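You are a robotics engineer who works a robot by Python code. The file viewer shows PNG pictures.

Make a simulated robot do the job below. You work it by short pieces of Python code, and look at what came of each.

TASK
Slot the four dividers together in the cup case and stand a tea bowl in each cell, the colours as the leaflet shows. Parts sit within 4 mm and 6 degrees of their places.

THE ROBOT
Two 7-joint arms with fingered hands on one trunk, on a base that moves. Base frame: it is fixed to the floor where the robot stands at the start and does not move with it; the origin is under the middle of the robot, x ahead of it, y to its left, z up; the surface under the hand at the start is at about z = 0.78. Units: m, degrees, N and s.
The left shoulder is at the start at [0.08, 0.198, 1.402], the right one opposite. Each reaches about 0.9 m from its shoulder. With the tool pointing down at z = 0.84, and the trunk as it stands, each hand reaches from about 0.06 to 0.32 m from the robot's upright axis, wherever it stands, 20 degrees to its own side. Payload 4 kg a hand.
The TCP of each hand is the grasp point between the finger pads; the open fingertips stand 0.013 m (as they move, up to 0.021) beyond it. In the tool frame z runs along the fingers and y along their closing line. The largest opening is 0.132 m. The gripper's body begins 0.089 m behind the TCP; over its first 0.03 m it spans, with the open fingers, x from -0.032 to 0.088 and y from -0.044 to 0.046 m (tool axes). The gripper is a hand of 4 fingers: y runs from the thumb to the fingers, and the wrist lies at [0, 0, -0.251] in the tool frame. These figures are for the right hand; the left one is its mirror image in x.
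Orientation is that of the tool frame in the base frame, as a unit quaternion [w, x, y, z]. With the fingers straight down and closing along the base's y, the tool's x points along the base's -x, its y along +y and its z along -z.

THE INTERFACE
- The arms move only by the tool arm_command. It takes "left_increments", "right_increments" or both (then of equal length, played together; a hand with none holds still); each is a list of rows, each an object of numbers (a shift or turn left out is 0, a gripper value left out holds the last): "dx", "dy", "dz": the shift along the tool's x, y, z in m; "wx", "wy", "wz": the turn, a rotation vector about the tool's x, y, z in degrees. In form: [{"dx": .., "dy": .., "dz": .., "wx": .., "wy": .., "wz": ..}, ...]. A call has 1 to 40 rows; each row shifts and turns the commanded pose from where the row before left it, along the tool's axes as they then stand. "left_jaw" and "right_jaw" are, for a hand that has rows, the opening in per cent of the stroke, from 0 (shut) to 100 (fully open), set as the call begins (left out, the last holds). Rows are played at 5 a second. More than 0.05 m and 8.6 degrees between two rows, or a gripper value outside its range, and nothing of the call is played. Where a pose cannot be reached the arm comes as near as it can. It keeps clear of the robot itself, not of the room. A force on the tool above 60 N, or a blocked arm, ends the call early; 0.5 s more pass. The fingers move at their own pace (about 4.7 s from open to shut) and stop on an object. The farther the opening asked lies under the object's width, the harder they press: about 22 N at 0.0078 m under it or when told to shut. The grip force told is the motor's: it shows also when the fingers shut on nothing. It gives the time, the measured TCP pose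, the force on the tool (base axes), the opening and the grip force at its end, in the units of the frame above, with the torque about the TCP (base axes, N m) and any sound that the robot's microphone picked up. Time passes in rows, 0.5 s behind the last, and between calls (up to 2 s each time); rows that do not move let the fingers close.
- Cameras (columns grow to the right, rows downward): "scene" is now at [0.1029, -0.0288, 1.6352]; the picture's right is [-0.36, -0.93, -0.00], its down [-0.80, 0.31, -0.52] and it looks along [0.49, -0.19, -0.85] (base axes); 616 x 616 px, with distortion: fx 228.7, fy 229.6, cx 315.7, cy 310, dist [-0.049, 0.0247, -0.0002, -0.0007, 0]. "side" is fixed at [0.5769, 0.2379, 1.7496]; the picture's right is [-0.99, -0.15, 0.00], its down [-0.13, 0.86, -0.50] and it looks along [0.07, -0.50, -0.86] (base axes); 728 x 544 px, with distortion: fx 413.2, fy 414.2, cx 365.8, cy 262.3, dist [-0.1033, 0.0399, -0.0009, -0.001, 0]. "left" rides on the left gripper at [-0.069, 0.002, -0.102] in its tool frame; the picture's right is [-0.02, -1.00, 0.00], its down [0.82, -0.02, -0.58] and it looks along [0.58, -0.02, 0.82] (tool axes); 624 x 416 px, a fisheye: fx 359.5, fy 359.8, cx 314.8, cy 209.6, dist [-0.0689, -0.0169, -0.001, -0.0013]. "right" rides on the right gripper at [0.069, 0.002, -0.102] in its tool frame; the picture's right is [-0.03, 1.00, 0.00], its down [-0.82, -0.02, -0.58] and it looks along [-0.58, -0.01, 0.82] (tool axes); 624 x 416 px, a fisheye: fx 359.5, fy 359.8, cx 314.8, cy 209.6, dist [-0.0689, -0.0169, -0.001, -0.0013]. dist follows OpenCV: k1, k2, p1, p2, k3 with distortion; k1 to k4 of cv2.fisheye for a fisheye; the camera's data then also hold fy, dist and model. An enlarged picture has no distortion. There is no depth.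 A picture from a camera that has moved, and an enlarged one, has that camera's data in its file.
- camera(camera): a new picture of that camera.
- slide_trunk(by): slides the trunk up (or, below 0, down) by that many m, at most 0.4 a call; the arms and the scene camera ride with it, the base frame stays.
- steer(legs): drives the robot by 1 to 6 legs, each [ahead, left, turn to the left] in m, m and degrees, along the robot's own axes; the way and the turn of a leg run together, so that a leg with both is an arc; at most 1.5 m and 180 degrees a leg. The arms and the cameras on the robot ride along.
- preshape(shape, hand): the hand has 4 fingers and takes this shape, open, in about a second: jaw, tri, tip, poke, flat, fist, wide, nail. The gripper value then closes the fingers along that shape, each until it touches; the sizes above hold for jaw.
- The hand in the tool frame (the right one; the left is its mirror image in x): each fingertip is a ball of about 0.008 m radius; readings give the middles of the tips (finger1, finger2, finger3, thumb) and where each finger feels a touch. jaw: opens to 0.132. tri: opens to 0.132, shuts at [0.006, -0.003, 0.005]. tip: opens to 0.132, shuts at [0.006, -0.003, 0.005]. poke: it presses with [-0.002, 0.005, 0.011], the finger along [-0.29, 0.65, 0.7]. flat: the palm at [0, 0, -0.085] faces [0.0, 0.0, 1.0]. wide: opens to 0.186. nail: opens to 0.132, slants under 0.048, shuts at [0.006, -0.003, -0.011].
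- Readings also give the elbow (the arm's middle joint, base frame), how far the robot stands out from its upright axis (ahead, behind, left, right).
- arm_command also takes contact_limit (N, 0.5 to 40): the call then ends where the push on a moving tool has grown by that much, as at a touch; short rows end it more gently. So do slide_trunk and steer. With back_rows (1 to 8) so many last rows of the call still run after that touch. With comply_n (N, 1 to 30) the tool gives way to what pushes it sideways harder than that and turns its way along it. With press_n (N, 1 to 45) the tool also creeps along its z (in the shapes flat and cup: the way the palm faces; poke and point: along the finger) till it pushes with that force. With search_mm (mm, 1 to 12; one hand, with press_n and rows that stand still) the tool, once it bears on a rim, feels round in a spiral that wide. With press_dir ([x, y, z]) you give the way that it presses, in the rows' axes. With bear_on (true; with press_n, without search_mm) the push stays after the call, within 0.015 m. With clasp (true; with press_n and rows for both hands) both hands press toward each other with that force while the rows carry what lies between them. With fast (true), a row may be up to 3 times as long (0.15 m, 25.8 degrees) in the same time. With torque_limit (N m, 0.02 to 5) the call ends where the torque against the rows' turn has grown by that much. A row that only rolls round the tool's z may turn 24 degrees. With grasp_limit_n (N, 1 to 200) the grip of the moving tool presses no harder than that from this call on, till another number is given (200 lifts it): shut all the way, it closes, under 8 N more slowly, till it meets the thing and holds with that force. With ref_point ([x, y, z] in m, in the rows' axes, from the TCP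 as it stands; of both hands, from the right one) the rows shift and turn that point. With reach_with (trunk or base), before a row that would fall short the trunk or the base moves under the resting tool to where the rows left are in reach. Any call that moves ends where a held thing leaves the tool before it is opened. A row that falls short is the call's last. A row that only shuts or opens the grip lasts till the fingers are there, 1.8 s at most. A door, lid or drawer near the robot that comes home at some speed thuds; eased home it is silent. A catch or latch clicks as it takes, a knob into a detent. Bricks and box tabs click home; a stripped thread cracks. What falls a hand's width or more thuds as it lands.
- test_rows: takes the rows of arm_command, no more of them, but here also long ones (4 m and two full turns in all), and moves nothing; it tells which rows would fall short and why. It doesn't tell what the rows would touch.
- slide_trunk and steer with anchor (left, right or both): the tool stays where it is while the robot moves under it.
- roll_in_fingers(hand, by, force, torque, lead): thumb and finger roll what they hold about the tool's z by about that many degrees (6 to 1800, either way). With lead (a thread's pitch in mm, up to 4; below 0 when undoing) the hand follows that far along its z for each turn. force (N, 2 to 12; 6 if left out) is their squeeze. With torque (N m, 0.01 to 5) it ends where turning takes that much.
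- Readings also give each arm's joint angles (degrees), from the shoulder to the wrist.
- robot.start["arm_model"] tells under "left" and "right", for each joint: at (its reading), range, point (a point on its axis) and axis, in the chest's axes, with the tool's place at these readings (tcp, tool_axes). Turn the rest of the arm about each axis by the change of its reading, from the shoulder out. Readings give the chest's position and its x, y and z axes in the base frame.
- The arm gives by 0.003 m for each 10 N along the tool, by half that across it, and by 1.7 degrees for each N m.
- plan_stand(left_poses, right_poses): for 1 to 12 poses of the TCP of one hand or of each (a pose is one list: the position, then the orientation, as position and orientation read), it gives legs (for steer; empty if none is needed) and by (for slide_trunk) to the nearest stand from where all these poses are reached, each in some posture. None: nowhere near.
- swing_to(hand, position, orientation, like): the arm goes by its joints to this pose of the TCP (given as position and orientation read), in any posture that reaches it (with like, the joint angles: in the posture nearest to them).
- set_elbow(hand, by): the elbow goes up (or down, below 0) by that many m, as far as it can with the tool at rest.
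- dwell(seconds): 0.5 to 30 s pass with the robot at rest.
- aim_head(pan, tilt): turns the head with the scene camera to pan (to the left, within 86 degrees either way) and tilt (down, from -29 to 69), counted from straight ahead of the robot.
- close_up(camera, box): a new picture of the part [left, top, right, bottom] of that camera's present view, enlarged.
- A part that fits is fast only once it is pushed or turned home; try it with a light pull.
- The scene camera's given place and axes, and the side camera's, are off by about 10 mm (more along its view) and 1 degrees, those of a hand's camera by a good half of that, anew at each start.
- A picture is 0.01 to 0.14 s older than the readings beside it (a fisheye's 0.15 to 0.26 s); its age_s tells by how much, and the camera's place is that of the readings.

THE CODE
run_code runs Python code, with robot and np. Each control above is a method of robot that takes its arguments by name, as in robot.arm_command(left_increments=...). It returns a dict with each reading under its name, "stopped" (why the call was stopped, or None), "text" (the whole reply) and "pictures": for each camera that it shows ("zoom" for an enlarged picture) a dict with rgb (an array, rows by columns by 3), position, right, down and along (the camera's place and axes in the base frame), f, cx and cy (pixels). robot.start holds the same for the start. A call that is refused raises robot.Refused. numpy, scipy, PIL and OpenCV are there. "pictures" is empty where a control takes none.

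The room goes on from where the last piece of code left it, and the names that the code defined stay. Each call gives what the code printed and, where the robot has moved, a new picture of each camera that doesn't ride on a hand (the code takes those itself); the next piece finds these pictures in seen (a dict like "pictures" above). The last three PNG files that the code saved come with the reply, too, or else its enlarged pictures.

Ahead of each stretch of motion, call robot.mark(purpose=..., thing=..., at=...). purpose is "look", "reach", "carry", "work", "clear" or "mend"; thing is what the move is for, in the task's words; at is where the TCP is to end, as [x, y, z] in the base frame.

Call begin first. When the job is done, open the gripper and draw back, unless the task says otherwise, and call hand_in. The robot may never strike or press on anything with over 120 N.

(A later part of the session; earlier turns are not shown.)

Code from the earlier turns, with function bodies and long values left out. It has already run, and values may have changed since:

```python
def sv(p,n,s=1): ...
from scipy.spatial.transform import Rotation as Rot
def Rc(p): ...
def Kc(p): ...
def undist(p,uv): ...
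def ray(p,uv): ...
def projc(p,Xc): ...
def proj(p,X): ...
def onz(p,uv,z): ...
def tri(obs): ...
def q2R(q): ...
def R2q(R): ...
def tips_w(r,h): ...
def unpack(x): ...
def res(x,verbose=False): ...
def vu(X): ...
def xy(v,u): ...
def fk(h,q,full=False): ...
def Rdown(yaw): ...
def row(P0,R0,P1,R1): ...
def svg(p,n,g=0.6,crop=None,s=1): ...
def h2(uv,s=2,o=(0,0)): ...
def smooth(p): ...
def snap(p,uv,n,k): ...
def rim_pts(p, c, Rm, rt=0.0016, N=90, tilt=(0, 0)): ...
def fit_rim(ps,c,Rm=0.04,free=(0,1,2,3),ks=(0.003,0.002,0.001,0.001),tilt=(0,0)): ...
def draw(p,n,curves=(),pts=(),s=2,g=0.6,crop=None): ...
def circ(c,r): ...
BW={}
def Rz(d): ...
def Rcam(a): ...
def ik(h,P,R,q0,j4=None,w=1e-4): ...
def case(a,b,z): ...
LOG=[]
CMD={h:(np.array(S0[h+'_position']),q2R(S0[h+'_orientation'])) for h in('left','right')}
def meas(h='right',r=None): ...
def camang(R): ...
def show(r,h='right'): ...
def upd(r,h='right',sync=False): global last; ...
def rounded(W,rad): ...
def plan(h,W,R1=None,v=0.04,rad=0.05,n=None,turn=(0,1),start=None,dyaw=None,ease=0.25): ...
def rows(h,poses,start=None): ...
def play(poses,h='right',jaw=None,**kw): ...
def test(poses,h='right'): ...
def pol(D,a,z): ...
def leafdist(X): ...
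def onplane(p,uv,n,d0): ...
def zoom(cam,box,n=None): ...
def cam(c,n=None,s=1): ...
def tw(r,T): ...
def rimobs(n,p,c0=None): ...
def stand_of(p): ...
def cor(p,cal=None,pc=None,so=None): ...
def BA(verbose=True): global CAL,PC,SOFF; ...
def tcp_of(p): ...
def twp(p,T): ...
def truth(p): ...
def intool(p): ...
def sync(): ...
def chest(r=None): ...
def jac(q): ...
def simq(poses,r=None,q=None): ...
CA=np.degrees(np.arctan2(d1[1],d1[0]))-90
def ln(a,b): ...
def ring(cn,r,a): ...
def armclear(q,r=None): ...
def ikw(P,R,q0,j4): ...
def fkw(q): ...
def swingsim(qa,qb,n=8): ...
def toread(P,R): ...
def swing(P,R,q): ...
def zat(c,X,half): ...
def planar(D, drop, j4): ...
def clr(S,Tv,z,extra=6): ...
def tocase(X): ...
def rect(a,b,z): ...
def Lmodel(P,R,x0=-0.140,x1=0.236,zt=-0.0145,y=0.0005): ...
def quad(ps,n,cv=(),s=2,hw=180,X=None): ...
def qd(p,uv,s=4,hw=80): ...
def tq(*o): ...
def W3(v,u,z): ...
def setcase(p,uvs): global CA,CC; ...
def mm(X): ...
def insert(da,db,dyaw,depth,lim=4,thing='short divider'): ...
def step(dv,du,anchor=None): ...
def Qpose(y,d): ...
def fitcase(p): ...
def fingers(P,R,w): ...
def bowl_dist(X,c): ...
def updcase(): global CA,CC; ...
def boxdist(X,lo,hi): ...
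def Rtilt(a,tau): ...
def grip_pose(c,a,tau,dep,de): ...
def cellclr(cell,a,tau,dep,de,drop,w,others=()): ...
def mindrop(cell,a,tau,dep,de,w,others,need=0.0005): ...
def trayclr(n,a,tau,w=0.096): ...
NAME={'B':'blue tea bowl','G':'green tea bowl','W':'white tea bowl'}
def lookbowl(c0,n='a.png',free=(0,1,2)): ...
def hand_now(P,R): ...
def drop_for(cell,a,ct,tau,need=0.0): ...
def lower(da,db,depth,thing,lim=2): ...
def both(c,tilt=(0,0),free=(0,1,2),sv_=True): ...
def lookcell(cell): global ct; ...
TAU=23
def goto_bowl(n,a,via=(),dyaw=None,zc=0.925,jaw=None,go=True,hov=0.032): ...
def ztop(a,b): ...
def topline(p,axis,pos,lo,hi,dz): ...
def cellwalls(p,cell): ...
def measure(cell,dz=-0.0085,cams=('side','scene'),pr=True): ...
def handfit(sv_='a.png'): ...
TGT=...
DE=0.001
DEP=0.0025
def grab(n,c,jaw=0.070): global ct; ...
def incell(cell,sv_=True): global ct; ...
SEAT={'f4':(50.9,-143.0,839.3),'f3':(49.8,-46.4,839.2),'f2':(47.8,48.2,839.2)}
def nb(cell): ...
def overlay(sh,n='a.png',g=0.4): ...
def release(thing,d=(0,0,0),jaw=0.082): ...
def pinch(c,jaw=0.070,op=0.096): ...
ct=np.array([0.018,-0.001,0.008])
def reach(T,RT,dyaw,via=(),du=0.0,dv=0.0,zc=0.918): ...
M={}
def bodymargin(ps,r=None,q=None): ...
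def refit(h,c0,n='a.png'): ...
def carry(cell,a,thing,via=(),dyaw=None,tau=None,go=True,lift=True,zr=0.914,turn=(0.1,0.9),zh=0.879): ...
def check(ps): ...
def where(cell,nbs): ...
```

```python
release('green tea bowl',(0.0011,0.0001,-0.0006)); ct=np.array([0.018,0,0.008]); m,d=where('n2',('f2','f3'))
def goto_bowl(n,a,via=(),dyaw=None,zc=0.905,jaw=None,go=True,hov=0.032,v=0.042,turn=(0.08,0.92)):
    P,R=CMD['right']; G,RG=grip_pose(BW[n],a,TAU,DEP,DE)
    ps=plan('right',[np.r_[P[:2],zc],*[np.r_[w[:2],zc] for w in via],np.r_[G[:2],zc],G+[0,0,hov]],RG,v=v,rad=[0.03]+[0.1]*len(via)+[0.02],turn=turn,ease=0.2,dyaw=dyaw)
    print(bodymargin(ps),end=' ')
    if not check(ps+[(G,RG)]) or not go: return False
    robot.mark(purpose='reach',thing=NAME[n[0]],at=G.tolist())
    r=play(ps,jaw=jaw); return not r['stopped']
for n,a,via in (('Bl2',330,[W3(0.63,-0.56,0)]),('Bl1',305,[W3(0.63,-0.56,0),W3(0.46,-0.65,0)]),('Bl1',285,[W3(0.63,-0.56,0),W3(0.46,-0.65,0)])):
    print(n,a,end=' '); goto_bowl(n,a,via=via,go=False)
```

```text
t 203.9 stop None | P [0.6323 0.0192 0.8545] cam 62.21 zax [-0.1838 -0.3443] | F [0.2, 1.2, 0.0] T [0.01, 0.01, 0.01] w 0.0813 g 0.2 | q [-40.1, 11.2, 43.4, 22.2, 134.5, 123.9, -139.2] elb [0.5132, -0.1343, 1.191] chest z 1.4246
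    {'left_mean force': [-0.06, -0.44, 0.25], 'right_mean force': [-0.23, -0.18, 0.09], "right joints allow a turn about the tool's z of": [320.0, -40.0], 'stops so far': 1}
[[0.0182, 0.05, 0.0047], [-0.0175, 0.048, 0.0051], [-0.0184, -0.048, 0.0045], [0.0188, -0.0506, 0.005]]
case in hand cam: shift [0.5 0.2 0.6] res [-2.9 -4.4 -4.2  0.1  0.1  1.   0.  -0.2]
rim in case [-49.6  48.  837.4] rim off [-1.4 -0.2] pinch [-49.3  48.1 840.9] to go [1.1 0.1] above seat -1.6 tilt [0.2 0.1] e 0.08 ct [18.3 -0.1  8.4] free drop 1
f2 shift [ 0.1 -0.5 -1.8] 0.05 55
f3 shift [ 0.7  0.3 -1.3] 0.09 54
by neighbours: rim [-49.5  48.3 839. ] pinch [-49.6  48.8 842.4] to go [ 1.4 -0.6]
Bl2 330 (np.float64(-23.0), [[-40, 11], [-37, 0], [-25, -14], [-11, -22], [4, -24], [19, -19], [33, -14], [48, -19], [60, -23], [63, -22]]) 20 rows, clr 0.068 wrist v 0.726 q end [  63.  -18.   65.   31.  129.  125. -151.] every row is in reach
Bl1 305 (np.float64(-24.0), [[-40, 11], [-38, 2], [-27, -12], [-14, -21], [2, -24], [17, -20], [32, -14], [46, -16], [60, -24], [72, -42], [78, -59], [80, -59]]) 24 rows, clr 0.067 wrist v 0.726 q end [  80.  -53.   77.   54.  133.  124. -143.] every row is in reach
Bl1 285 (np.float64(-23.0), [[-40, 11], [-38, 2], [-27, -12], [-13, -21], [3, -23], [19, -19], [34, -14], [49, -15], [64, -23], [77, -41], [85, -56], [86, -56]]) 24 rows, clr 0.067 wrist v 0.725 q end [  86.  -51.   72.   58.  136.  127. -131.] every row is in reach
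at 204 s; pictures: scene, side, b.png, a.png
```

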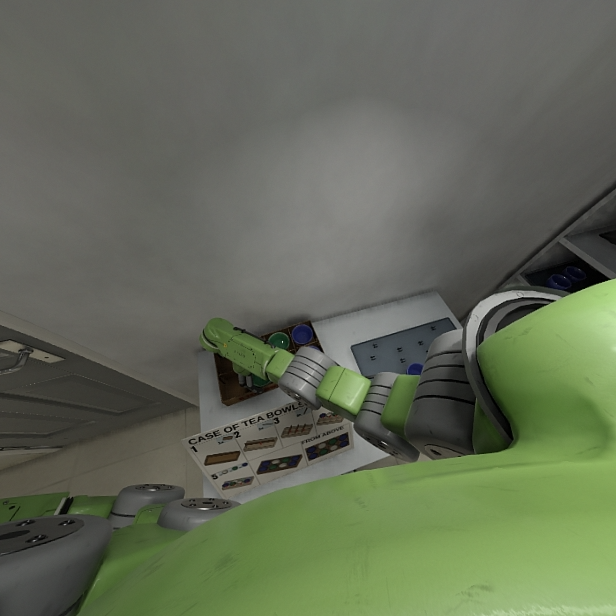

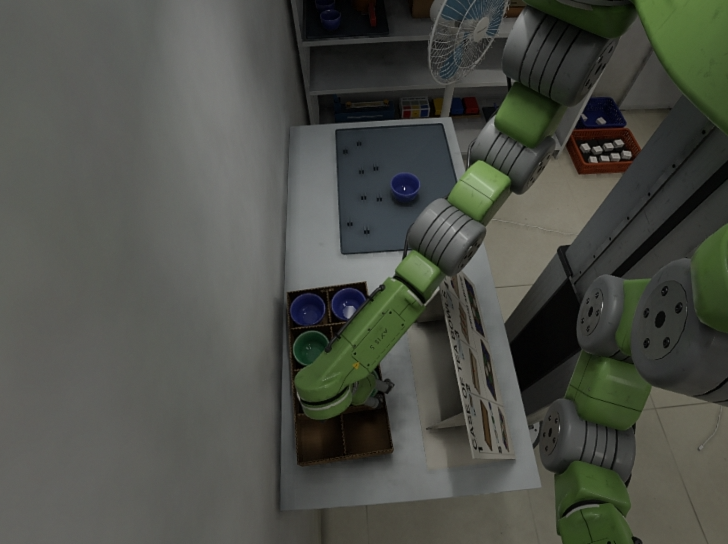

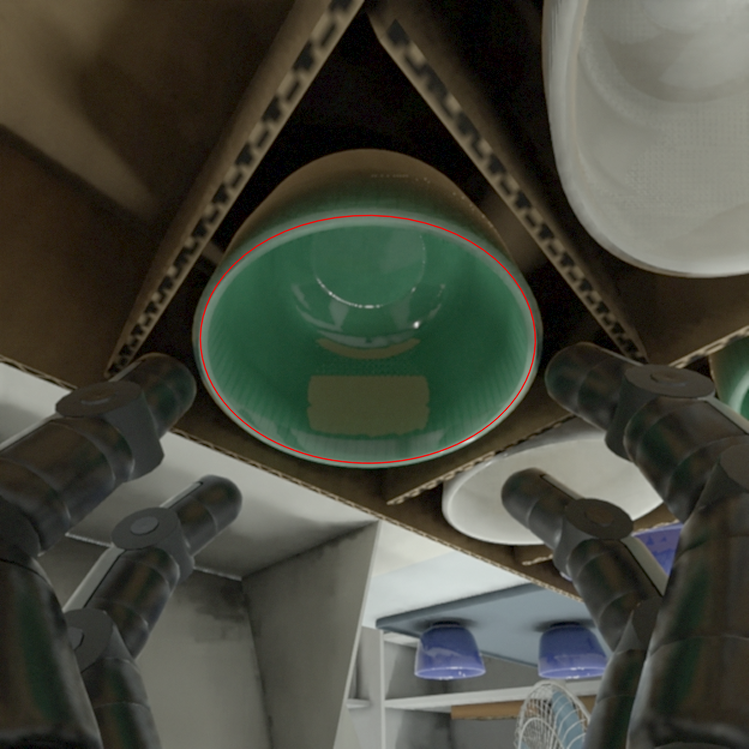

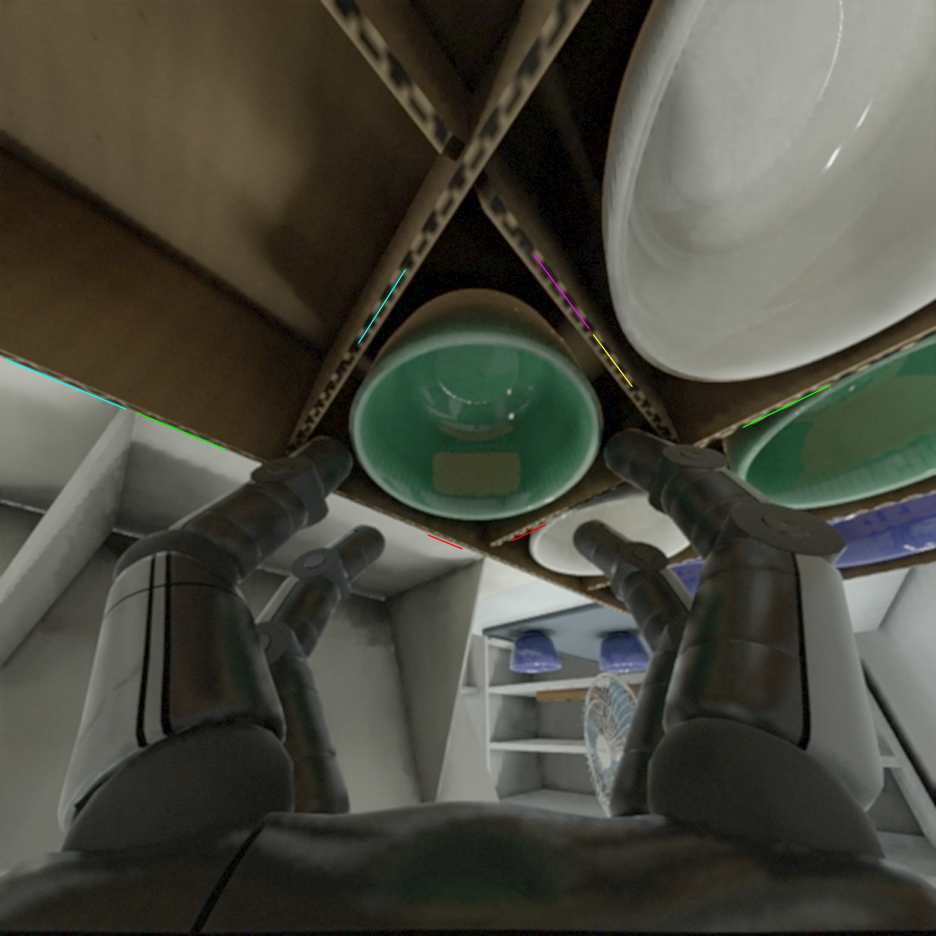

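```python
SEAT['n2']=(-49.5,48.3,839.2)
def trial(n,a,via1,cell,ac,via2,dy1,dy2,zr=0.925,turn=(0.1,0.9),zh=0.879):
    P,R=CMD['right']; G,RG=grip_pose(BW[n],a,TAU,DEP,DE); zc=0.905
    p1=plan('right',[np.r_[P[:2],zc],*[np.r_[w[:2],zc] for w in via1],np.r_[G[:2],zc],G],RG,n=16,rad=[0.03]+[0.1]*len(via1)+[0.02],turn=(0.08,0.92),dyaw=dy1)
    RT=Rtilt(CA+ac,TAU); T=case(TGT[cell][0]/1000,TGT[cell][1]/1000,0.841)-RT@[0.0175,0,0.005]
    p2=plan('right',[np.r_[G[:2],0.925],*[np.r_[w[:2],w[2] or zr] for w in via2],np.r_[T[:2],0.922],T],RT,n=24,rad=[0.03]+[0.1]*len(via2)+[0.025],turn=turn,dyaw=dy2,start=p1[-1])
    Q=np.array(simq(p1+p2)); cl=[armclear(q) for q in Q]; wv=max(vu((P-0.251*R[:,2])[:2])[0] for P,R in p1+p2)
    k=(Q[:,0]>10)&(Q[:,0]<65)
    print(n,a,cell,'clr',min(cl),np.argmin(cl),'wv',round(wv,3),'j2',Q[k,1].min().round(0),Q[:,1].min().round(0),'j1',Q[:,0].max().round(0),'j4',Q[:,3].max().round(0),'j5',Q[:,4].max().round(0),'j7',Q[:,6].min().round(0),Q[:,6].max().round(0),test(p1+p2)[:140])
trial('Bl2',330,[W3(0.63,-0.56,0)],'n1',45,[W3(0.63,-0.58,0)],None,None)
trial('Bl1',275,[W3(0.63,-0.56,0),W3(0.46,-0.65,0)],'n1',45,[W3(0.46,-0.65,0),W3(0.63,-0.56,0)],None,None)
for zr in (0.925,0.96):
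  for turn in((0.1,0.9),(0.5,0.95)):
    trial('Bl2',240,[W3(0.65,-0.54,0)],'f1',135,[W3(0.71,-0.5,0)],-182,None,zr,turn)
    trial('Bl1',250,[W3(0.64,-0.55,0),W3(0.46,-0.64,0)],'f1',135,[W3(0.5,-0.62,0.925),W3(0.71,-0.48,0)],-172,None,zr,turn)
```

```text
Bl2 330 n1 clr 0.069 0 wv 0.726 j2 -25.0 -26.0 j1 63.0 j4 33.0 j5 145.0 j7 -158.0 -124.0 every row is in reach
Bl1 275 n1 clr 0.068 4 wv 0.725 j2 -25.0 -59.0 j1 90.0 j4 63.0 j5 146.0 j7 -148.0 -124.0 every row is in reach
Bl2 240 f1 clr 0.019 32 wv 0.732 j2 -32.0 -32.0 j1 80.0 j4 93.0 j5 164.0 j7 -145.0 161.0 every row is in reach
Bl1 250 f1 clr 0.02 32 wv 0.73 j2 -36.0 -58.0 j1 97.0 j4 92.0 j5 164.0 j7 -147.0 161.0 every row is in reach
Bl2 240 f1 clr 0.019 32 wv 0.732 j2 -30.0 -30.0 j1 80.0 j4 90.0 j5 164.0 j7 -145.0 161.0 every row is in reach
Bl1 250 f1 clr 0.02 33 wv 0.73 j2 -30.0 -58.0 j1 97.0 j4 89.0 j5 164.0 j7 -147.0 161.0 every row is in reach
Bl2 240 f1 clr 0.022 32 wv 0.732 j2 -33.0 -33.0 j1 80.0 j4 95.0 j5 162.0 j7 -145.0 161.0 every row is in reach
Bl1 250 f1 clr 0.024 32 wv 0.73 j2 -36.0 -58.0 j1 97.0 j4 95.0 j5 162.0 j7 -147.0 161.0 every row is in reach
Bl2 240 f1 clr 0.021 33 wv 0.732 j2 -31.0 -31.0 j1 80.0 j4 92.0 j5 162.0 j7 -145.0 161.0 every row is in reach
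Bl1 250 f1 clr 0.022 33 wv 0.73 j2 -31.0 -58.0 j1 97.0 j4 92.0 j5 162.0 j7 -147.0 161.0 every row is in reach
at 204 s; pictures: scene, side
```

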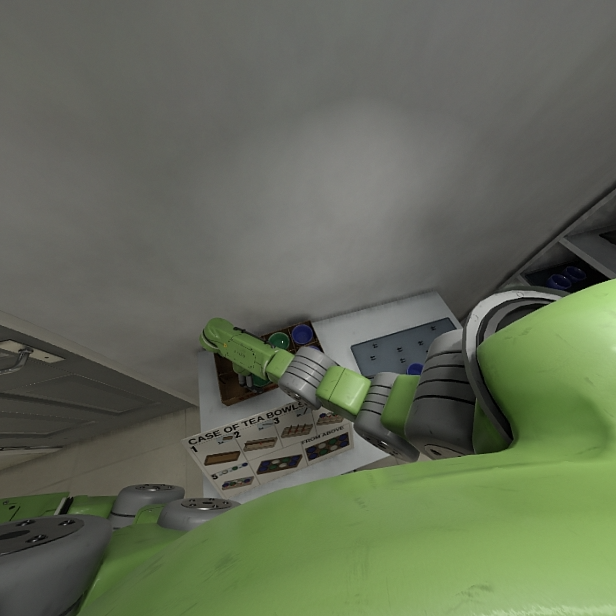

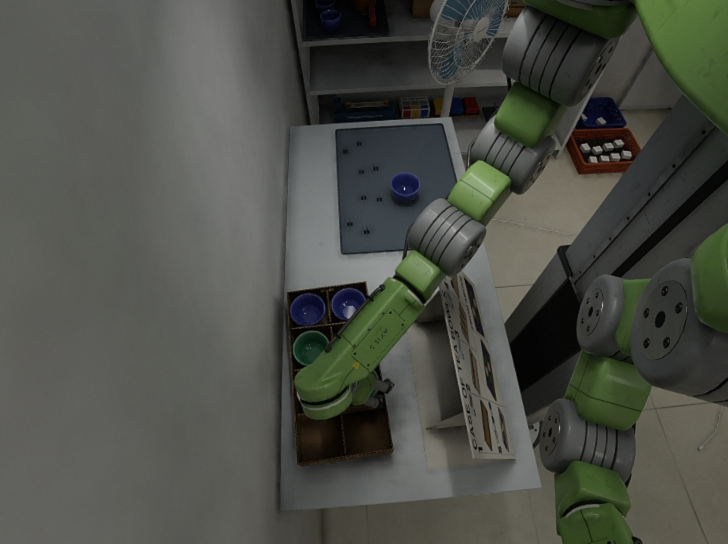

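```python
if goto_bowl('Bl1',275,via=[W3(0.635,-0.555,0),W3(0.46,-0.65,0)],v=0.04):
    x,h=lookbowl(BW['Bl1']); xg=refit(h,BW['Bl1']); updcase(); M['n2']=measure('n2',-0.008,cams=('side',))
```

```text
(np.float64(-21.0), [[-40, 11], [-39, 4], [-29, -9], [-16, -18], [-2, -22], [13, -21], [27, -15], [41, -13], [55, -17], [69, -26], [81, -44], [88, -56], [90, -56]]) 26 rows, clr 0.067 wrist v 0.728 q end [  90.  -51.   70.   60.  139.  128. -125.] every row is in reach
t 210.0 stop None | P [ 0.474  -0.4382  0.8832] cam 275.33 zax [-0.0332  0.3885] | F [-0.3, -0.1, 0.2] T [0.0, 0.02, -0.01] w 0.0815 g 0.1 | q [89.3, -55.8, 76.4, 63.0, 134.4, 134.7, -128.7] elb [0.395, -0.2494, 1.1887] chest z 1.4247
    {"right joints allow a turn about the tool's z of": [320.0, -50.0], 'stops so far': 1}
rim [ 0.4709 -0.451   0.8396] off [-0.6  0.9 -2.2] tilt [0. 0.] e 0.2 90 in tool [29.8  2.  35.4]
[(np.float64(0.19), [29.8, 2.1, 35.4]), (np.float64(0.2), [29.8, 2.0, 35.4]), (np.float64(0.2), [30.7, 2.2, 34.1]), (np.float64(0.2), [29.8, 2.0, 35.4]), (np.float64(0.21), [29.8, 2.0, 35.4])]
[ 0.4709 -0.451   0.8396]
case moved [-0.  0.] -0.0 0.51 100
n2 side walls [-96.3   0.4  -1.8  95.2] rim [-49.8  47.4] R 40.5 off [-1.9  0.7] e 0.04 90
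at 210 s; pictures: scene, side, a.png
```

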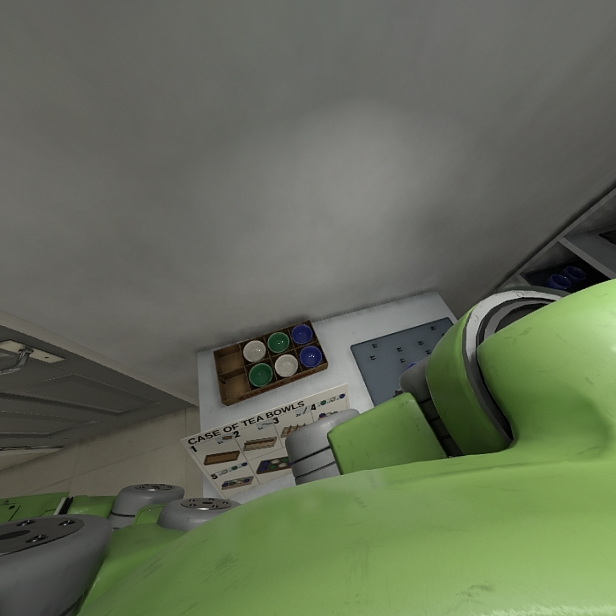

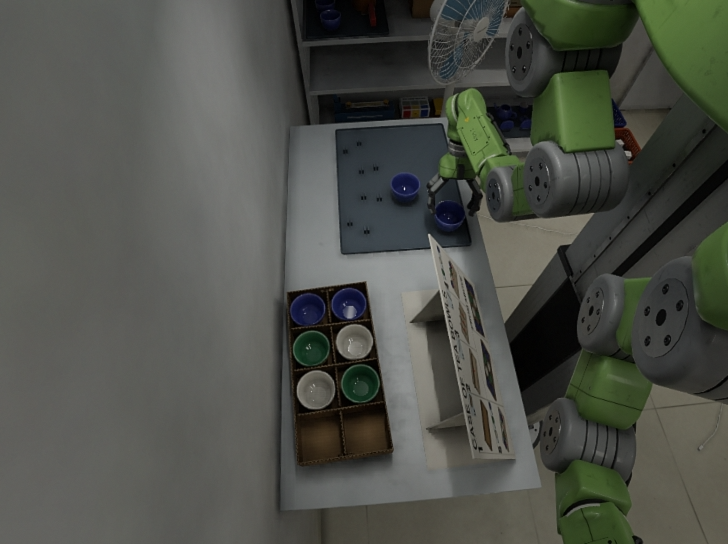

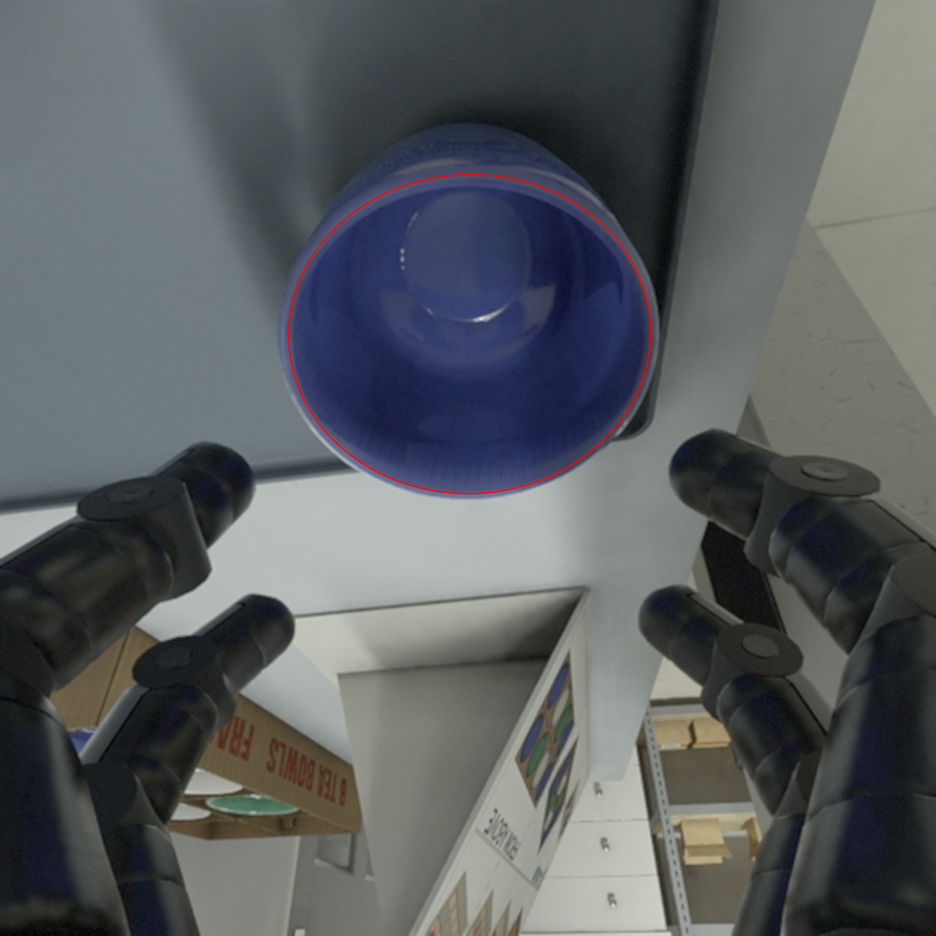

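```python
P,R=CMD['right']; c=P+R@[0.0303,0.0021,0.0345]
if grab('Bl1',c+[0,0,0.0007],jaw=0.069) and carry('n1',45,'blue tea bowl',via=[W3(0.46,-0.65,0),W3(0.635,-0.56,0)],turn=(0.06,0.9),zr=0.912):
    m,d=where('n1',('f2','n2'))
```

```text
t 211.2 stop None | P [ 0.4713 -0.4369  0.8512] cam 275.49 zax [-0.0352  0.3896] | F [-0.2, 0.7, -0.4] T [-0.03, 0.0, 0.0] w 0.0946 g 0.1 | q [89.8, -51.1, 70.0, 61.2, 138.1, 128.8, -125.5] elb [0.3953, -0.2534, 1.1725] chest z 1.4247
    {"right joints allow a turn about the tool's z of": [320.0, -50.0], 'stops so far': 1}
t 212.7 stop None | P [ 0.4713 -0.4365  0.8508] cam 275.66 zax [-0.0357  0.387 ] | F [0.3, -0.3, 0.4] T [-0.01, -0.08, 0.0] w 0.0634 g 3.1 | q [89.8, -51.2, 69.8, 61.4, 138.3, 128.5, -125.4] elb [0.3953, -0.2534, 1.1725] chest z 1.4247
    {'left_mean force': [0.05, 0.01, 0.01], 'right_mean force': [-0.01, -0.2, 0.31], 'right_touch': [[0.0175, 0.0397, 0.0043], None, None, [0.0178, -0.0422, 0.0041]], "right joints allow a turn about the tool's z of": [320.0, -50.0], 'stops so far': 1}
[[0.0177, 0.0453, 0.0052], [-0.0175, 0.0235, 0.0032], [-0.0182, -0.0229, 0.0028], [0.0191, -0.0469, 0.0052]]
rim [ 0.4717 -0.4506  0.8397] off [ 0.8  1.2 -1.2] tilt [-0.5  0.7] e 0.07 87 in tool [19.3 -1.3  3.6]
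-24.0 35 rows, clr 0.075 wrist v 0.725 q end [ -48.   58.  -12.   18.  147.  106. -122.] every row is in reach
t 220.1 stop None | P [0.6085 0.1089 0.8911] cam 61.85 zax [-0.192 -0.343] | F [0.7, -0.2, -0.7] T [0.01, 0.02, -0.03] w 0.0702 g 2.0 | q [-47.3, 33.3, 25.3, 19.3, 136.5, 125.9, -133.2] elb [0.5238, -0.0651, 1.224] chest z 1.4202
    {'right_touch': [[0.0179, 0.0401, 0.0038], None, None, [0.0169, -0.0419, 0.0038]], "right joints allow a turn about the tool's z of": [310.0, -40.0], 'stops so far': 1}
[[0.017, 0.046, 0.0047], [-0.0171, 0.0349, 0.0053], [-0.0176, -0.0348, 0.005], [0.0178, -0.0487, 0.0053]]
case in hand cam: shift [0.3 0.2 1. ] res [ 0.1 -0.1 -0.  -0.2  0.6 -1.7 -2.8  0.1]
rim in case [-44.8 143.9 878.8] rim off [ 3.4 -0.7] pinch [-45.4 142.  878.5] to go [-2.8  2.6] above seat 39.8 tilt [-0.3 -0.7] e 0.09 ct [18.8 -1.2  4.1] free drop 4
f2 shift [ 0.3  0.2 -0.5] 0.18 90
n2 shift [1.2 2.1 0.4] 0.13 46
by neighbours: rim [-45.2 143.  879.2] pinch [-46.7 141.8 879. ] to go [-1.5  2.8]
at 220 s; pictures: scene, side, c.png, b.png, a.png
```

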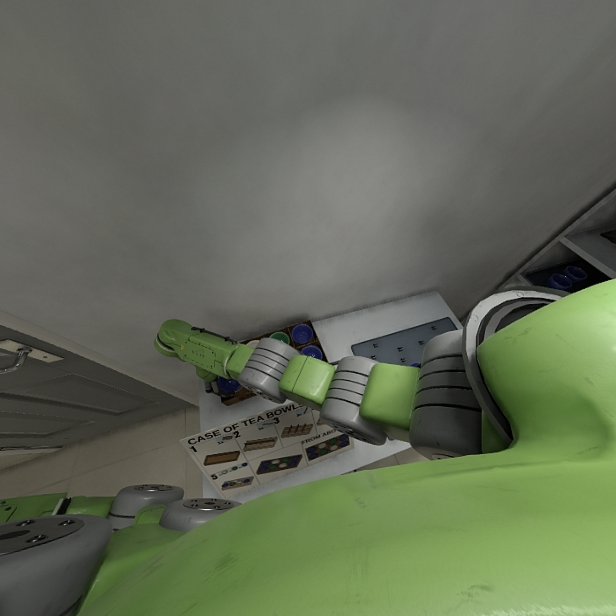

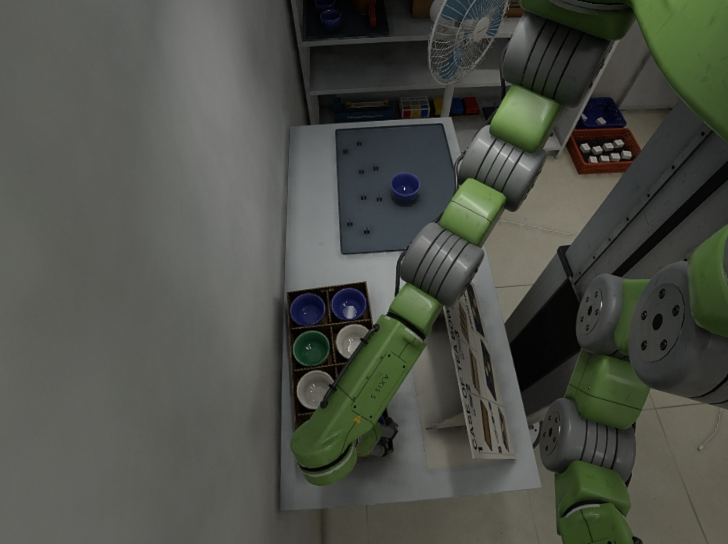

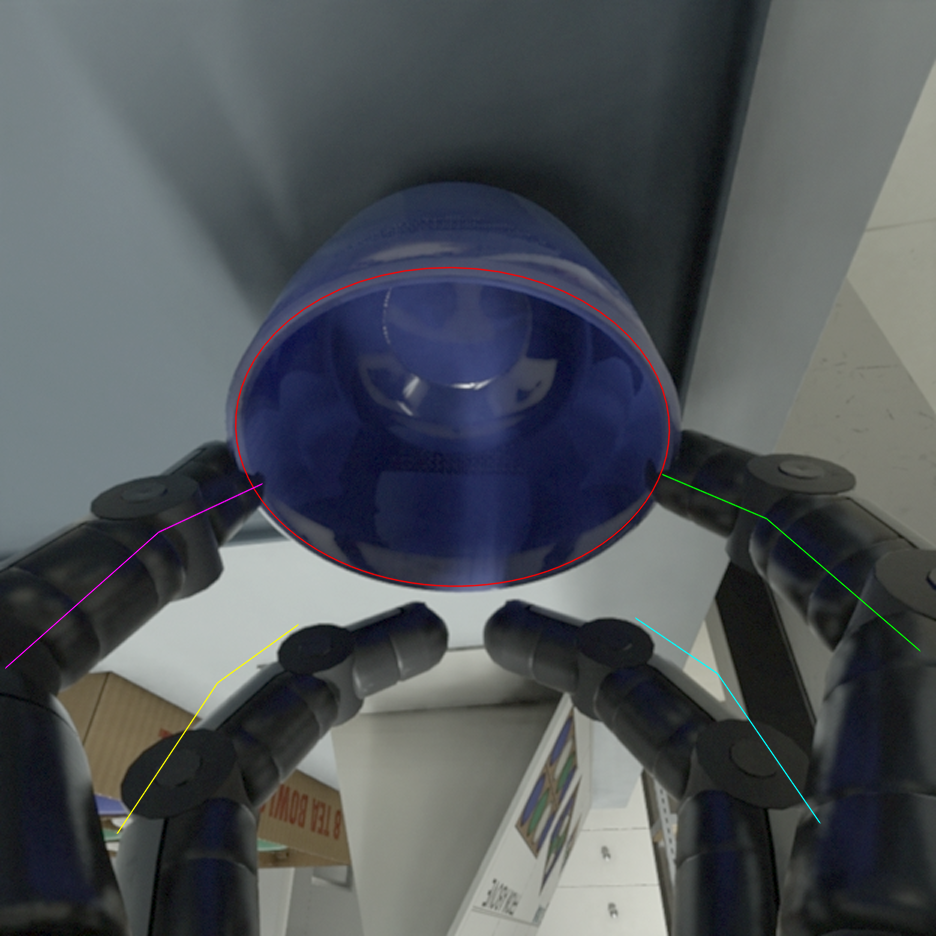

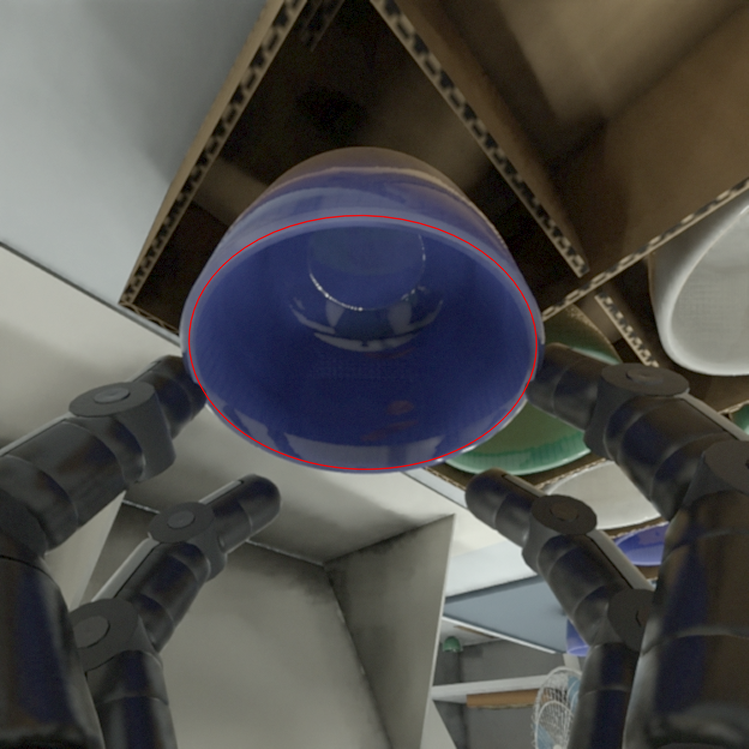

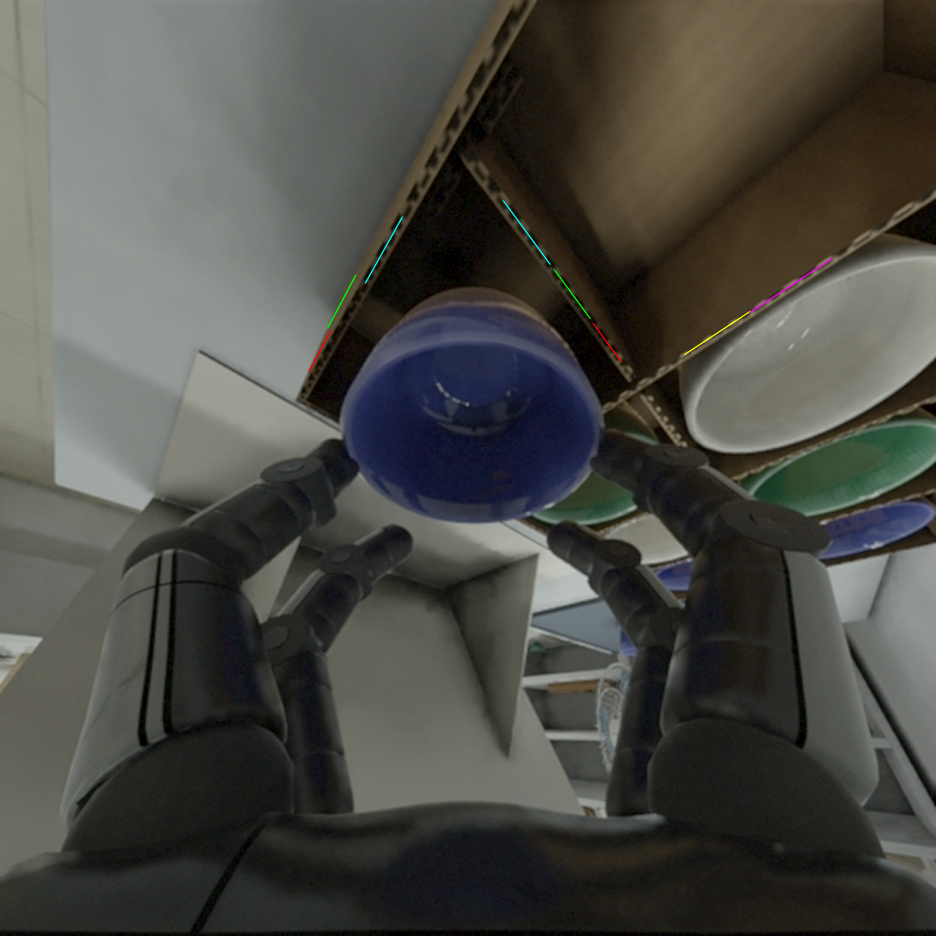

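```python
lower(-0.0015,0.0023,0.035,'blue tea bowl'); m,d=where('n1',('f2','n2'))
```

```text
8 rows, clr 0.1 wrist v 0.683 q end [ -48.   45.    6.   18.  144.  114. -126.] every row is in reach
t 223.0 stop None | P [0.6065 0.1118 0.8564] cam 61.84 zax [-0.1903 -0.3422] | F [0.0, 0.5, -1.2] T [-0.03, 0.02, 0.0] w 0.0698 g 1.5 | q [-47.6, 43.3, 9.7, 17.3, 143.3, 114.2, -126.3] elb [0.5297, -0.0485, 1.2279] chest z 1.4215
    {'right_touch': [[0.018, 0.0398, 0.0039], None, None, [0.0169, -0.0417, 0.0032]], "right joints allow a turn about the tool's z of": [300.0, -50.0], 'stops so far': 1}
[[0.017, 0.046, 0.0047], [-0.0171, 0.0349, 0.0053], [-0.0176, -0.0348, 0.005], [0.0178, -0.0487, 0.0053]]
case in hand cam: shift [-0.4 -1.3  0. ] res [-0.3  0.3 -0.4  0.4]
rim in case [-45.5 148.9 845.7] rim off [2.7 4.3] pinch [-46.2 146.9 845.1] to go [-2.  -2.3] above seat 6.7 tilt [-1.4  0.6] e 0.05 ct [18.9 -1.1  3.8] free drop 4
f2 shift [0.4 0.8 0.1] 0.06 50
n2 shift [0.6 0.5 0. ] 0.08 66
by neighbours: rim [-46.4 147.  845. ] pinch [-48.  145.8 844.6] to go [-0.2 -1.2]
at 223 s; pictures: scene, side, b.png, a.png
```

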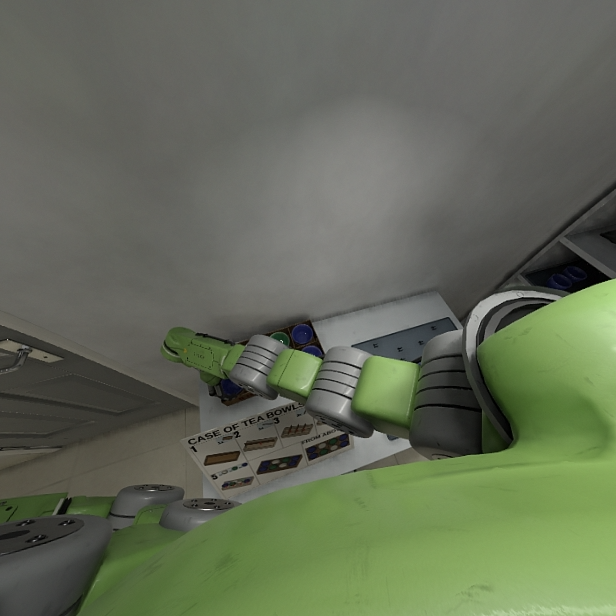

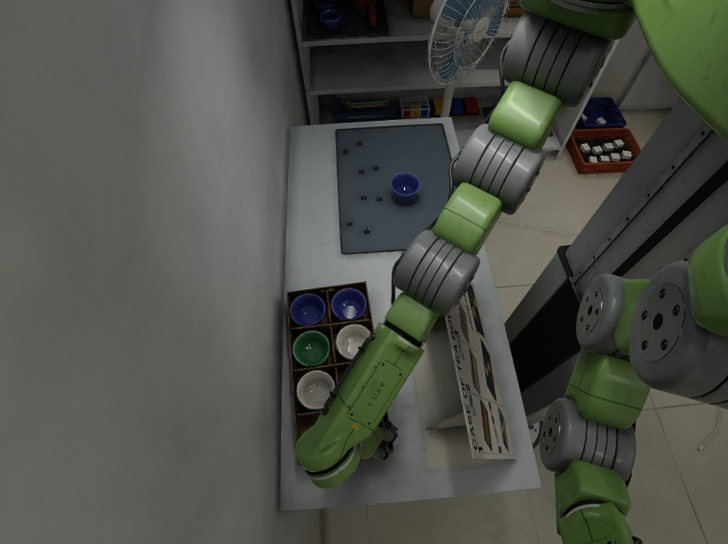

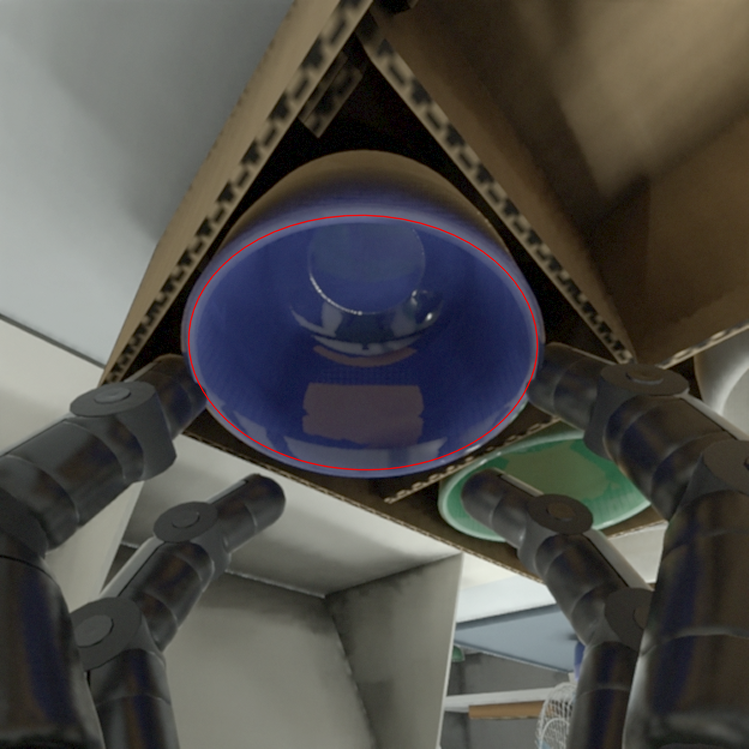

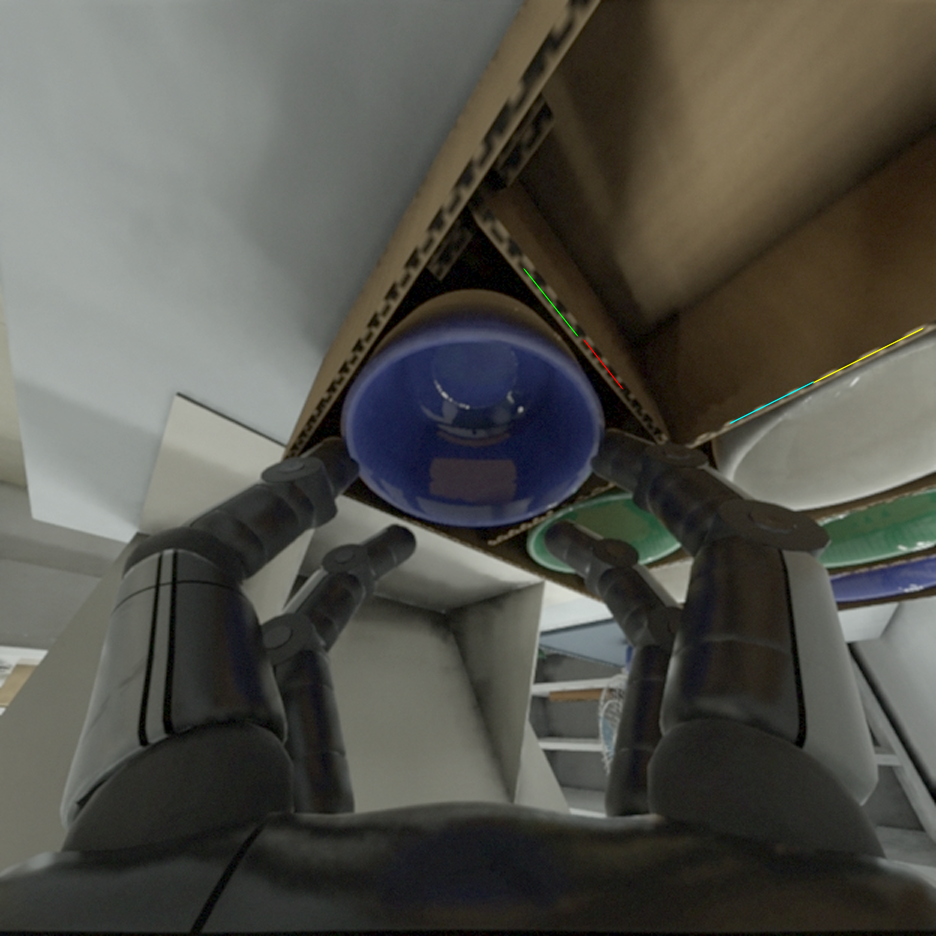

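```python
release('blue tea bowl',(-0.0006,-0.0019,-0.0012)); ct=np.array([0.018,-0.001,0.009]); m,d=where('n1',('f2','n2'))
for a,dy in((280,-142),(255,-167)):
  for via2 in([W3(0.71,-0.5,0)],[W3(0.68,-0.54,0),W3(0.725,-0.3,0)]):
    for zr,turn in((0.925,(0.45,0.95)),(0.925,(0.6,0.95)),(0.99,(0.1,0.9)),(0.99,(0.45,0.95))):
        trial('Bl2',a,[W3(0.635,-0.555,0)],'f1',135,via2,dy,152-a,zr,turn)
```

```text
t 224.3 stop None | P [0.6058 0.1087 0.8555] cam 61.84 zax [-0.1903 -0.3422] | F [0.5, -0.6, 0.2] T [-0.02, -0.05, 0.01] w 0.0822 g 0.1 | q [-47.6, 41.8, 11.3, 17.6, 143.0, 114.7, -126.6] elb [0.5289, -0.0528, 1.2227] chest z 1.4215
    {'left_mean force': [0.08, 0.13, -0.13], 'right_mean force': [0.18, -0.11, 0.26], "right joints allow a turn about the tool's z of": [300.0, -50.0], 'stops so far': 1}
[[0.0176, 0.0502, 0.0055], [-0.0178, 0.0478, 0.0038], [-0.0175, -0.0494, 0.0047], [0.0179, -0.0496, 0.0054]]
case in hand cam: shift [ 0.8 -0.6  0.4] res [-3.4  0.   0.  -2.   0.3 -0.1 -2.3  0. ]
rim in case [-50.8 142.7 838.4] rim off [-2.6 -1.9] pinch [-48.2 143.2 843.5] to go [0.  1.4] above seat -0.6 tilt [ 0.3 -0.1] e 0.06 ct [17.3 -1.8 10.5] free drop 2
f2 shift [ 0.9 -0.3 -0.6] 0.13 51
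n2 shift [ 1.2 -0.3 -0.5] 0.09 63
by neighbours: rim [-51.1 142.4 838.8] pinch [-49.7 144.  843.8] to go [1.5 0.6]
Bl2 280 f1 clr 0.014 33 wv 0.724 j2 -24.0 -25.0 j1 73.0 j4 90.0 j5 163.0 j7 -137.0 160.0 every row is in reach
Bl2 280 f1 clr 0.014 33 wv 0.724 j2 -24.0 -25.0 j1 73.0 j4 85.0 j5 164.0 j7 -137.0 160.0 every row is in reach
Bl2 280 f1 clr 0.016 32 wv 0.724 j2 -27.0 -28.0 j1 73.0 j4 101.0 j5 156.0 j7 -137.0 159.0 every row is in reach
Bl2 280 f1 clr 0.013 33 wv 0.724 j2 -26.0 -26.0 j1 73.0 j4 97.0 j5 158.0 j7 -137.0 159.0 every row is in reach
Bl2 280 f1 clr 0.014 33 wv 0.724 j2 -23.0 -24.0 j1 73.0 j4 89.0 j5 163.0 j7 -137.0 160.0 every row is in reach
Bl2 280 f1 clr 0.014 33 wv 0.724 j2 -23.0 -24.0 j1 73.0 j4 84.0 j5 164.0 j7 -137.0 160.0 every row is in reach
Bl2 280 f1 clr 0.018 32 wv 0.724 j2 -28.0 -28.0 j1 73.0 j4 103.0 j5 155.0 j7 -137.0 159.0 every row is in reach
Bl2 280 f1 clr 0.013 33 wv 0.724 j2 -25.0 -25.0 j1 73.0 j4 99.0 j5 155.0 j7 -137.0 159.0 every row is in reach
Bl2 255 f1 clr 0.015 33 wv 0.723 j2 -26.0 -28.0 j1 78.0 j4 91.0 j5 164.0 j7 -136.0 160.0 every row is in reach
Bl2 255 f1 clr 0.015 33 wv 0.723 j2 -26.0 -27.0 j1 78.0 j4 87.0 j5 164.0 j7 -136.0 160.0 every row is in reach
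Bl2 255 f1 clr 0.018 32 wv 0.723 j2 -30.0 -30.0 j1 78.0 j4 100.0 j5 157.0 j7 -136.0 159.0 every row is in reach
Bl2 255 f1 clr 0.016 33 wv 0.723 j2 -28.0 -28.0 j1 78.0 j4 96.0 j5 158.0 j7 -136.0 159.0 every row is in reach
Bl2 255 f1 clr 0.015 33 wv 0.723 j2 -25.0 -27.0 j1 78.0 j4 90.0 j5 164.0 j7 -136.0 160.0 every row is in reach
Bl2 255 f1 clr 0.015 33 wv 0.723 j2 -24.0 -26.0 j1 78.0 j4 87.0 j5 164.0 j7 -136.0 160.0 every row is in reach
Bl2 255 f1 clr 0.021 32 wv 0.723 j2 -31.0 -31.0 j1 78.0 j4 102.0 j5 156.0 j7 -136.0 159.0 every row is in reach
Bl2 255 f1 clr 0.017 33 wv 0.723 j2 -26.0 -27.0 j1 78.0 j4 98.0 j5 155.0 j7 -136.0 159.0 every row is in reach
at 224 s; pictures: scene, side, b.png, a.png
```

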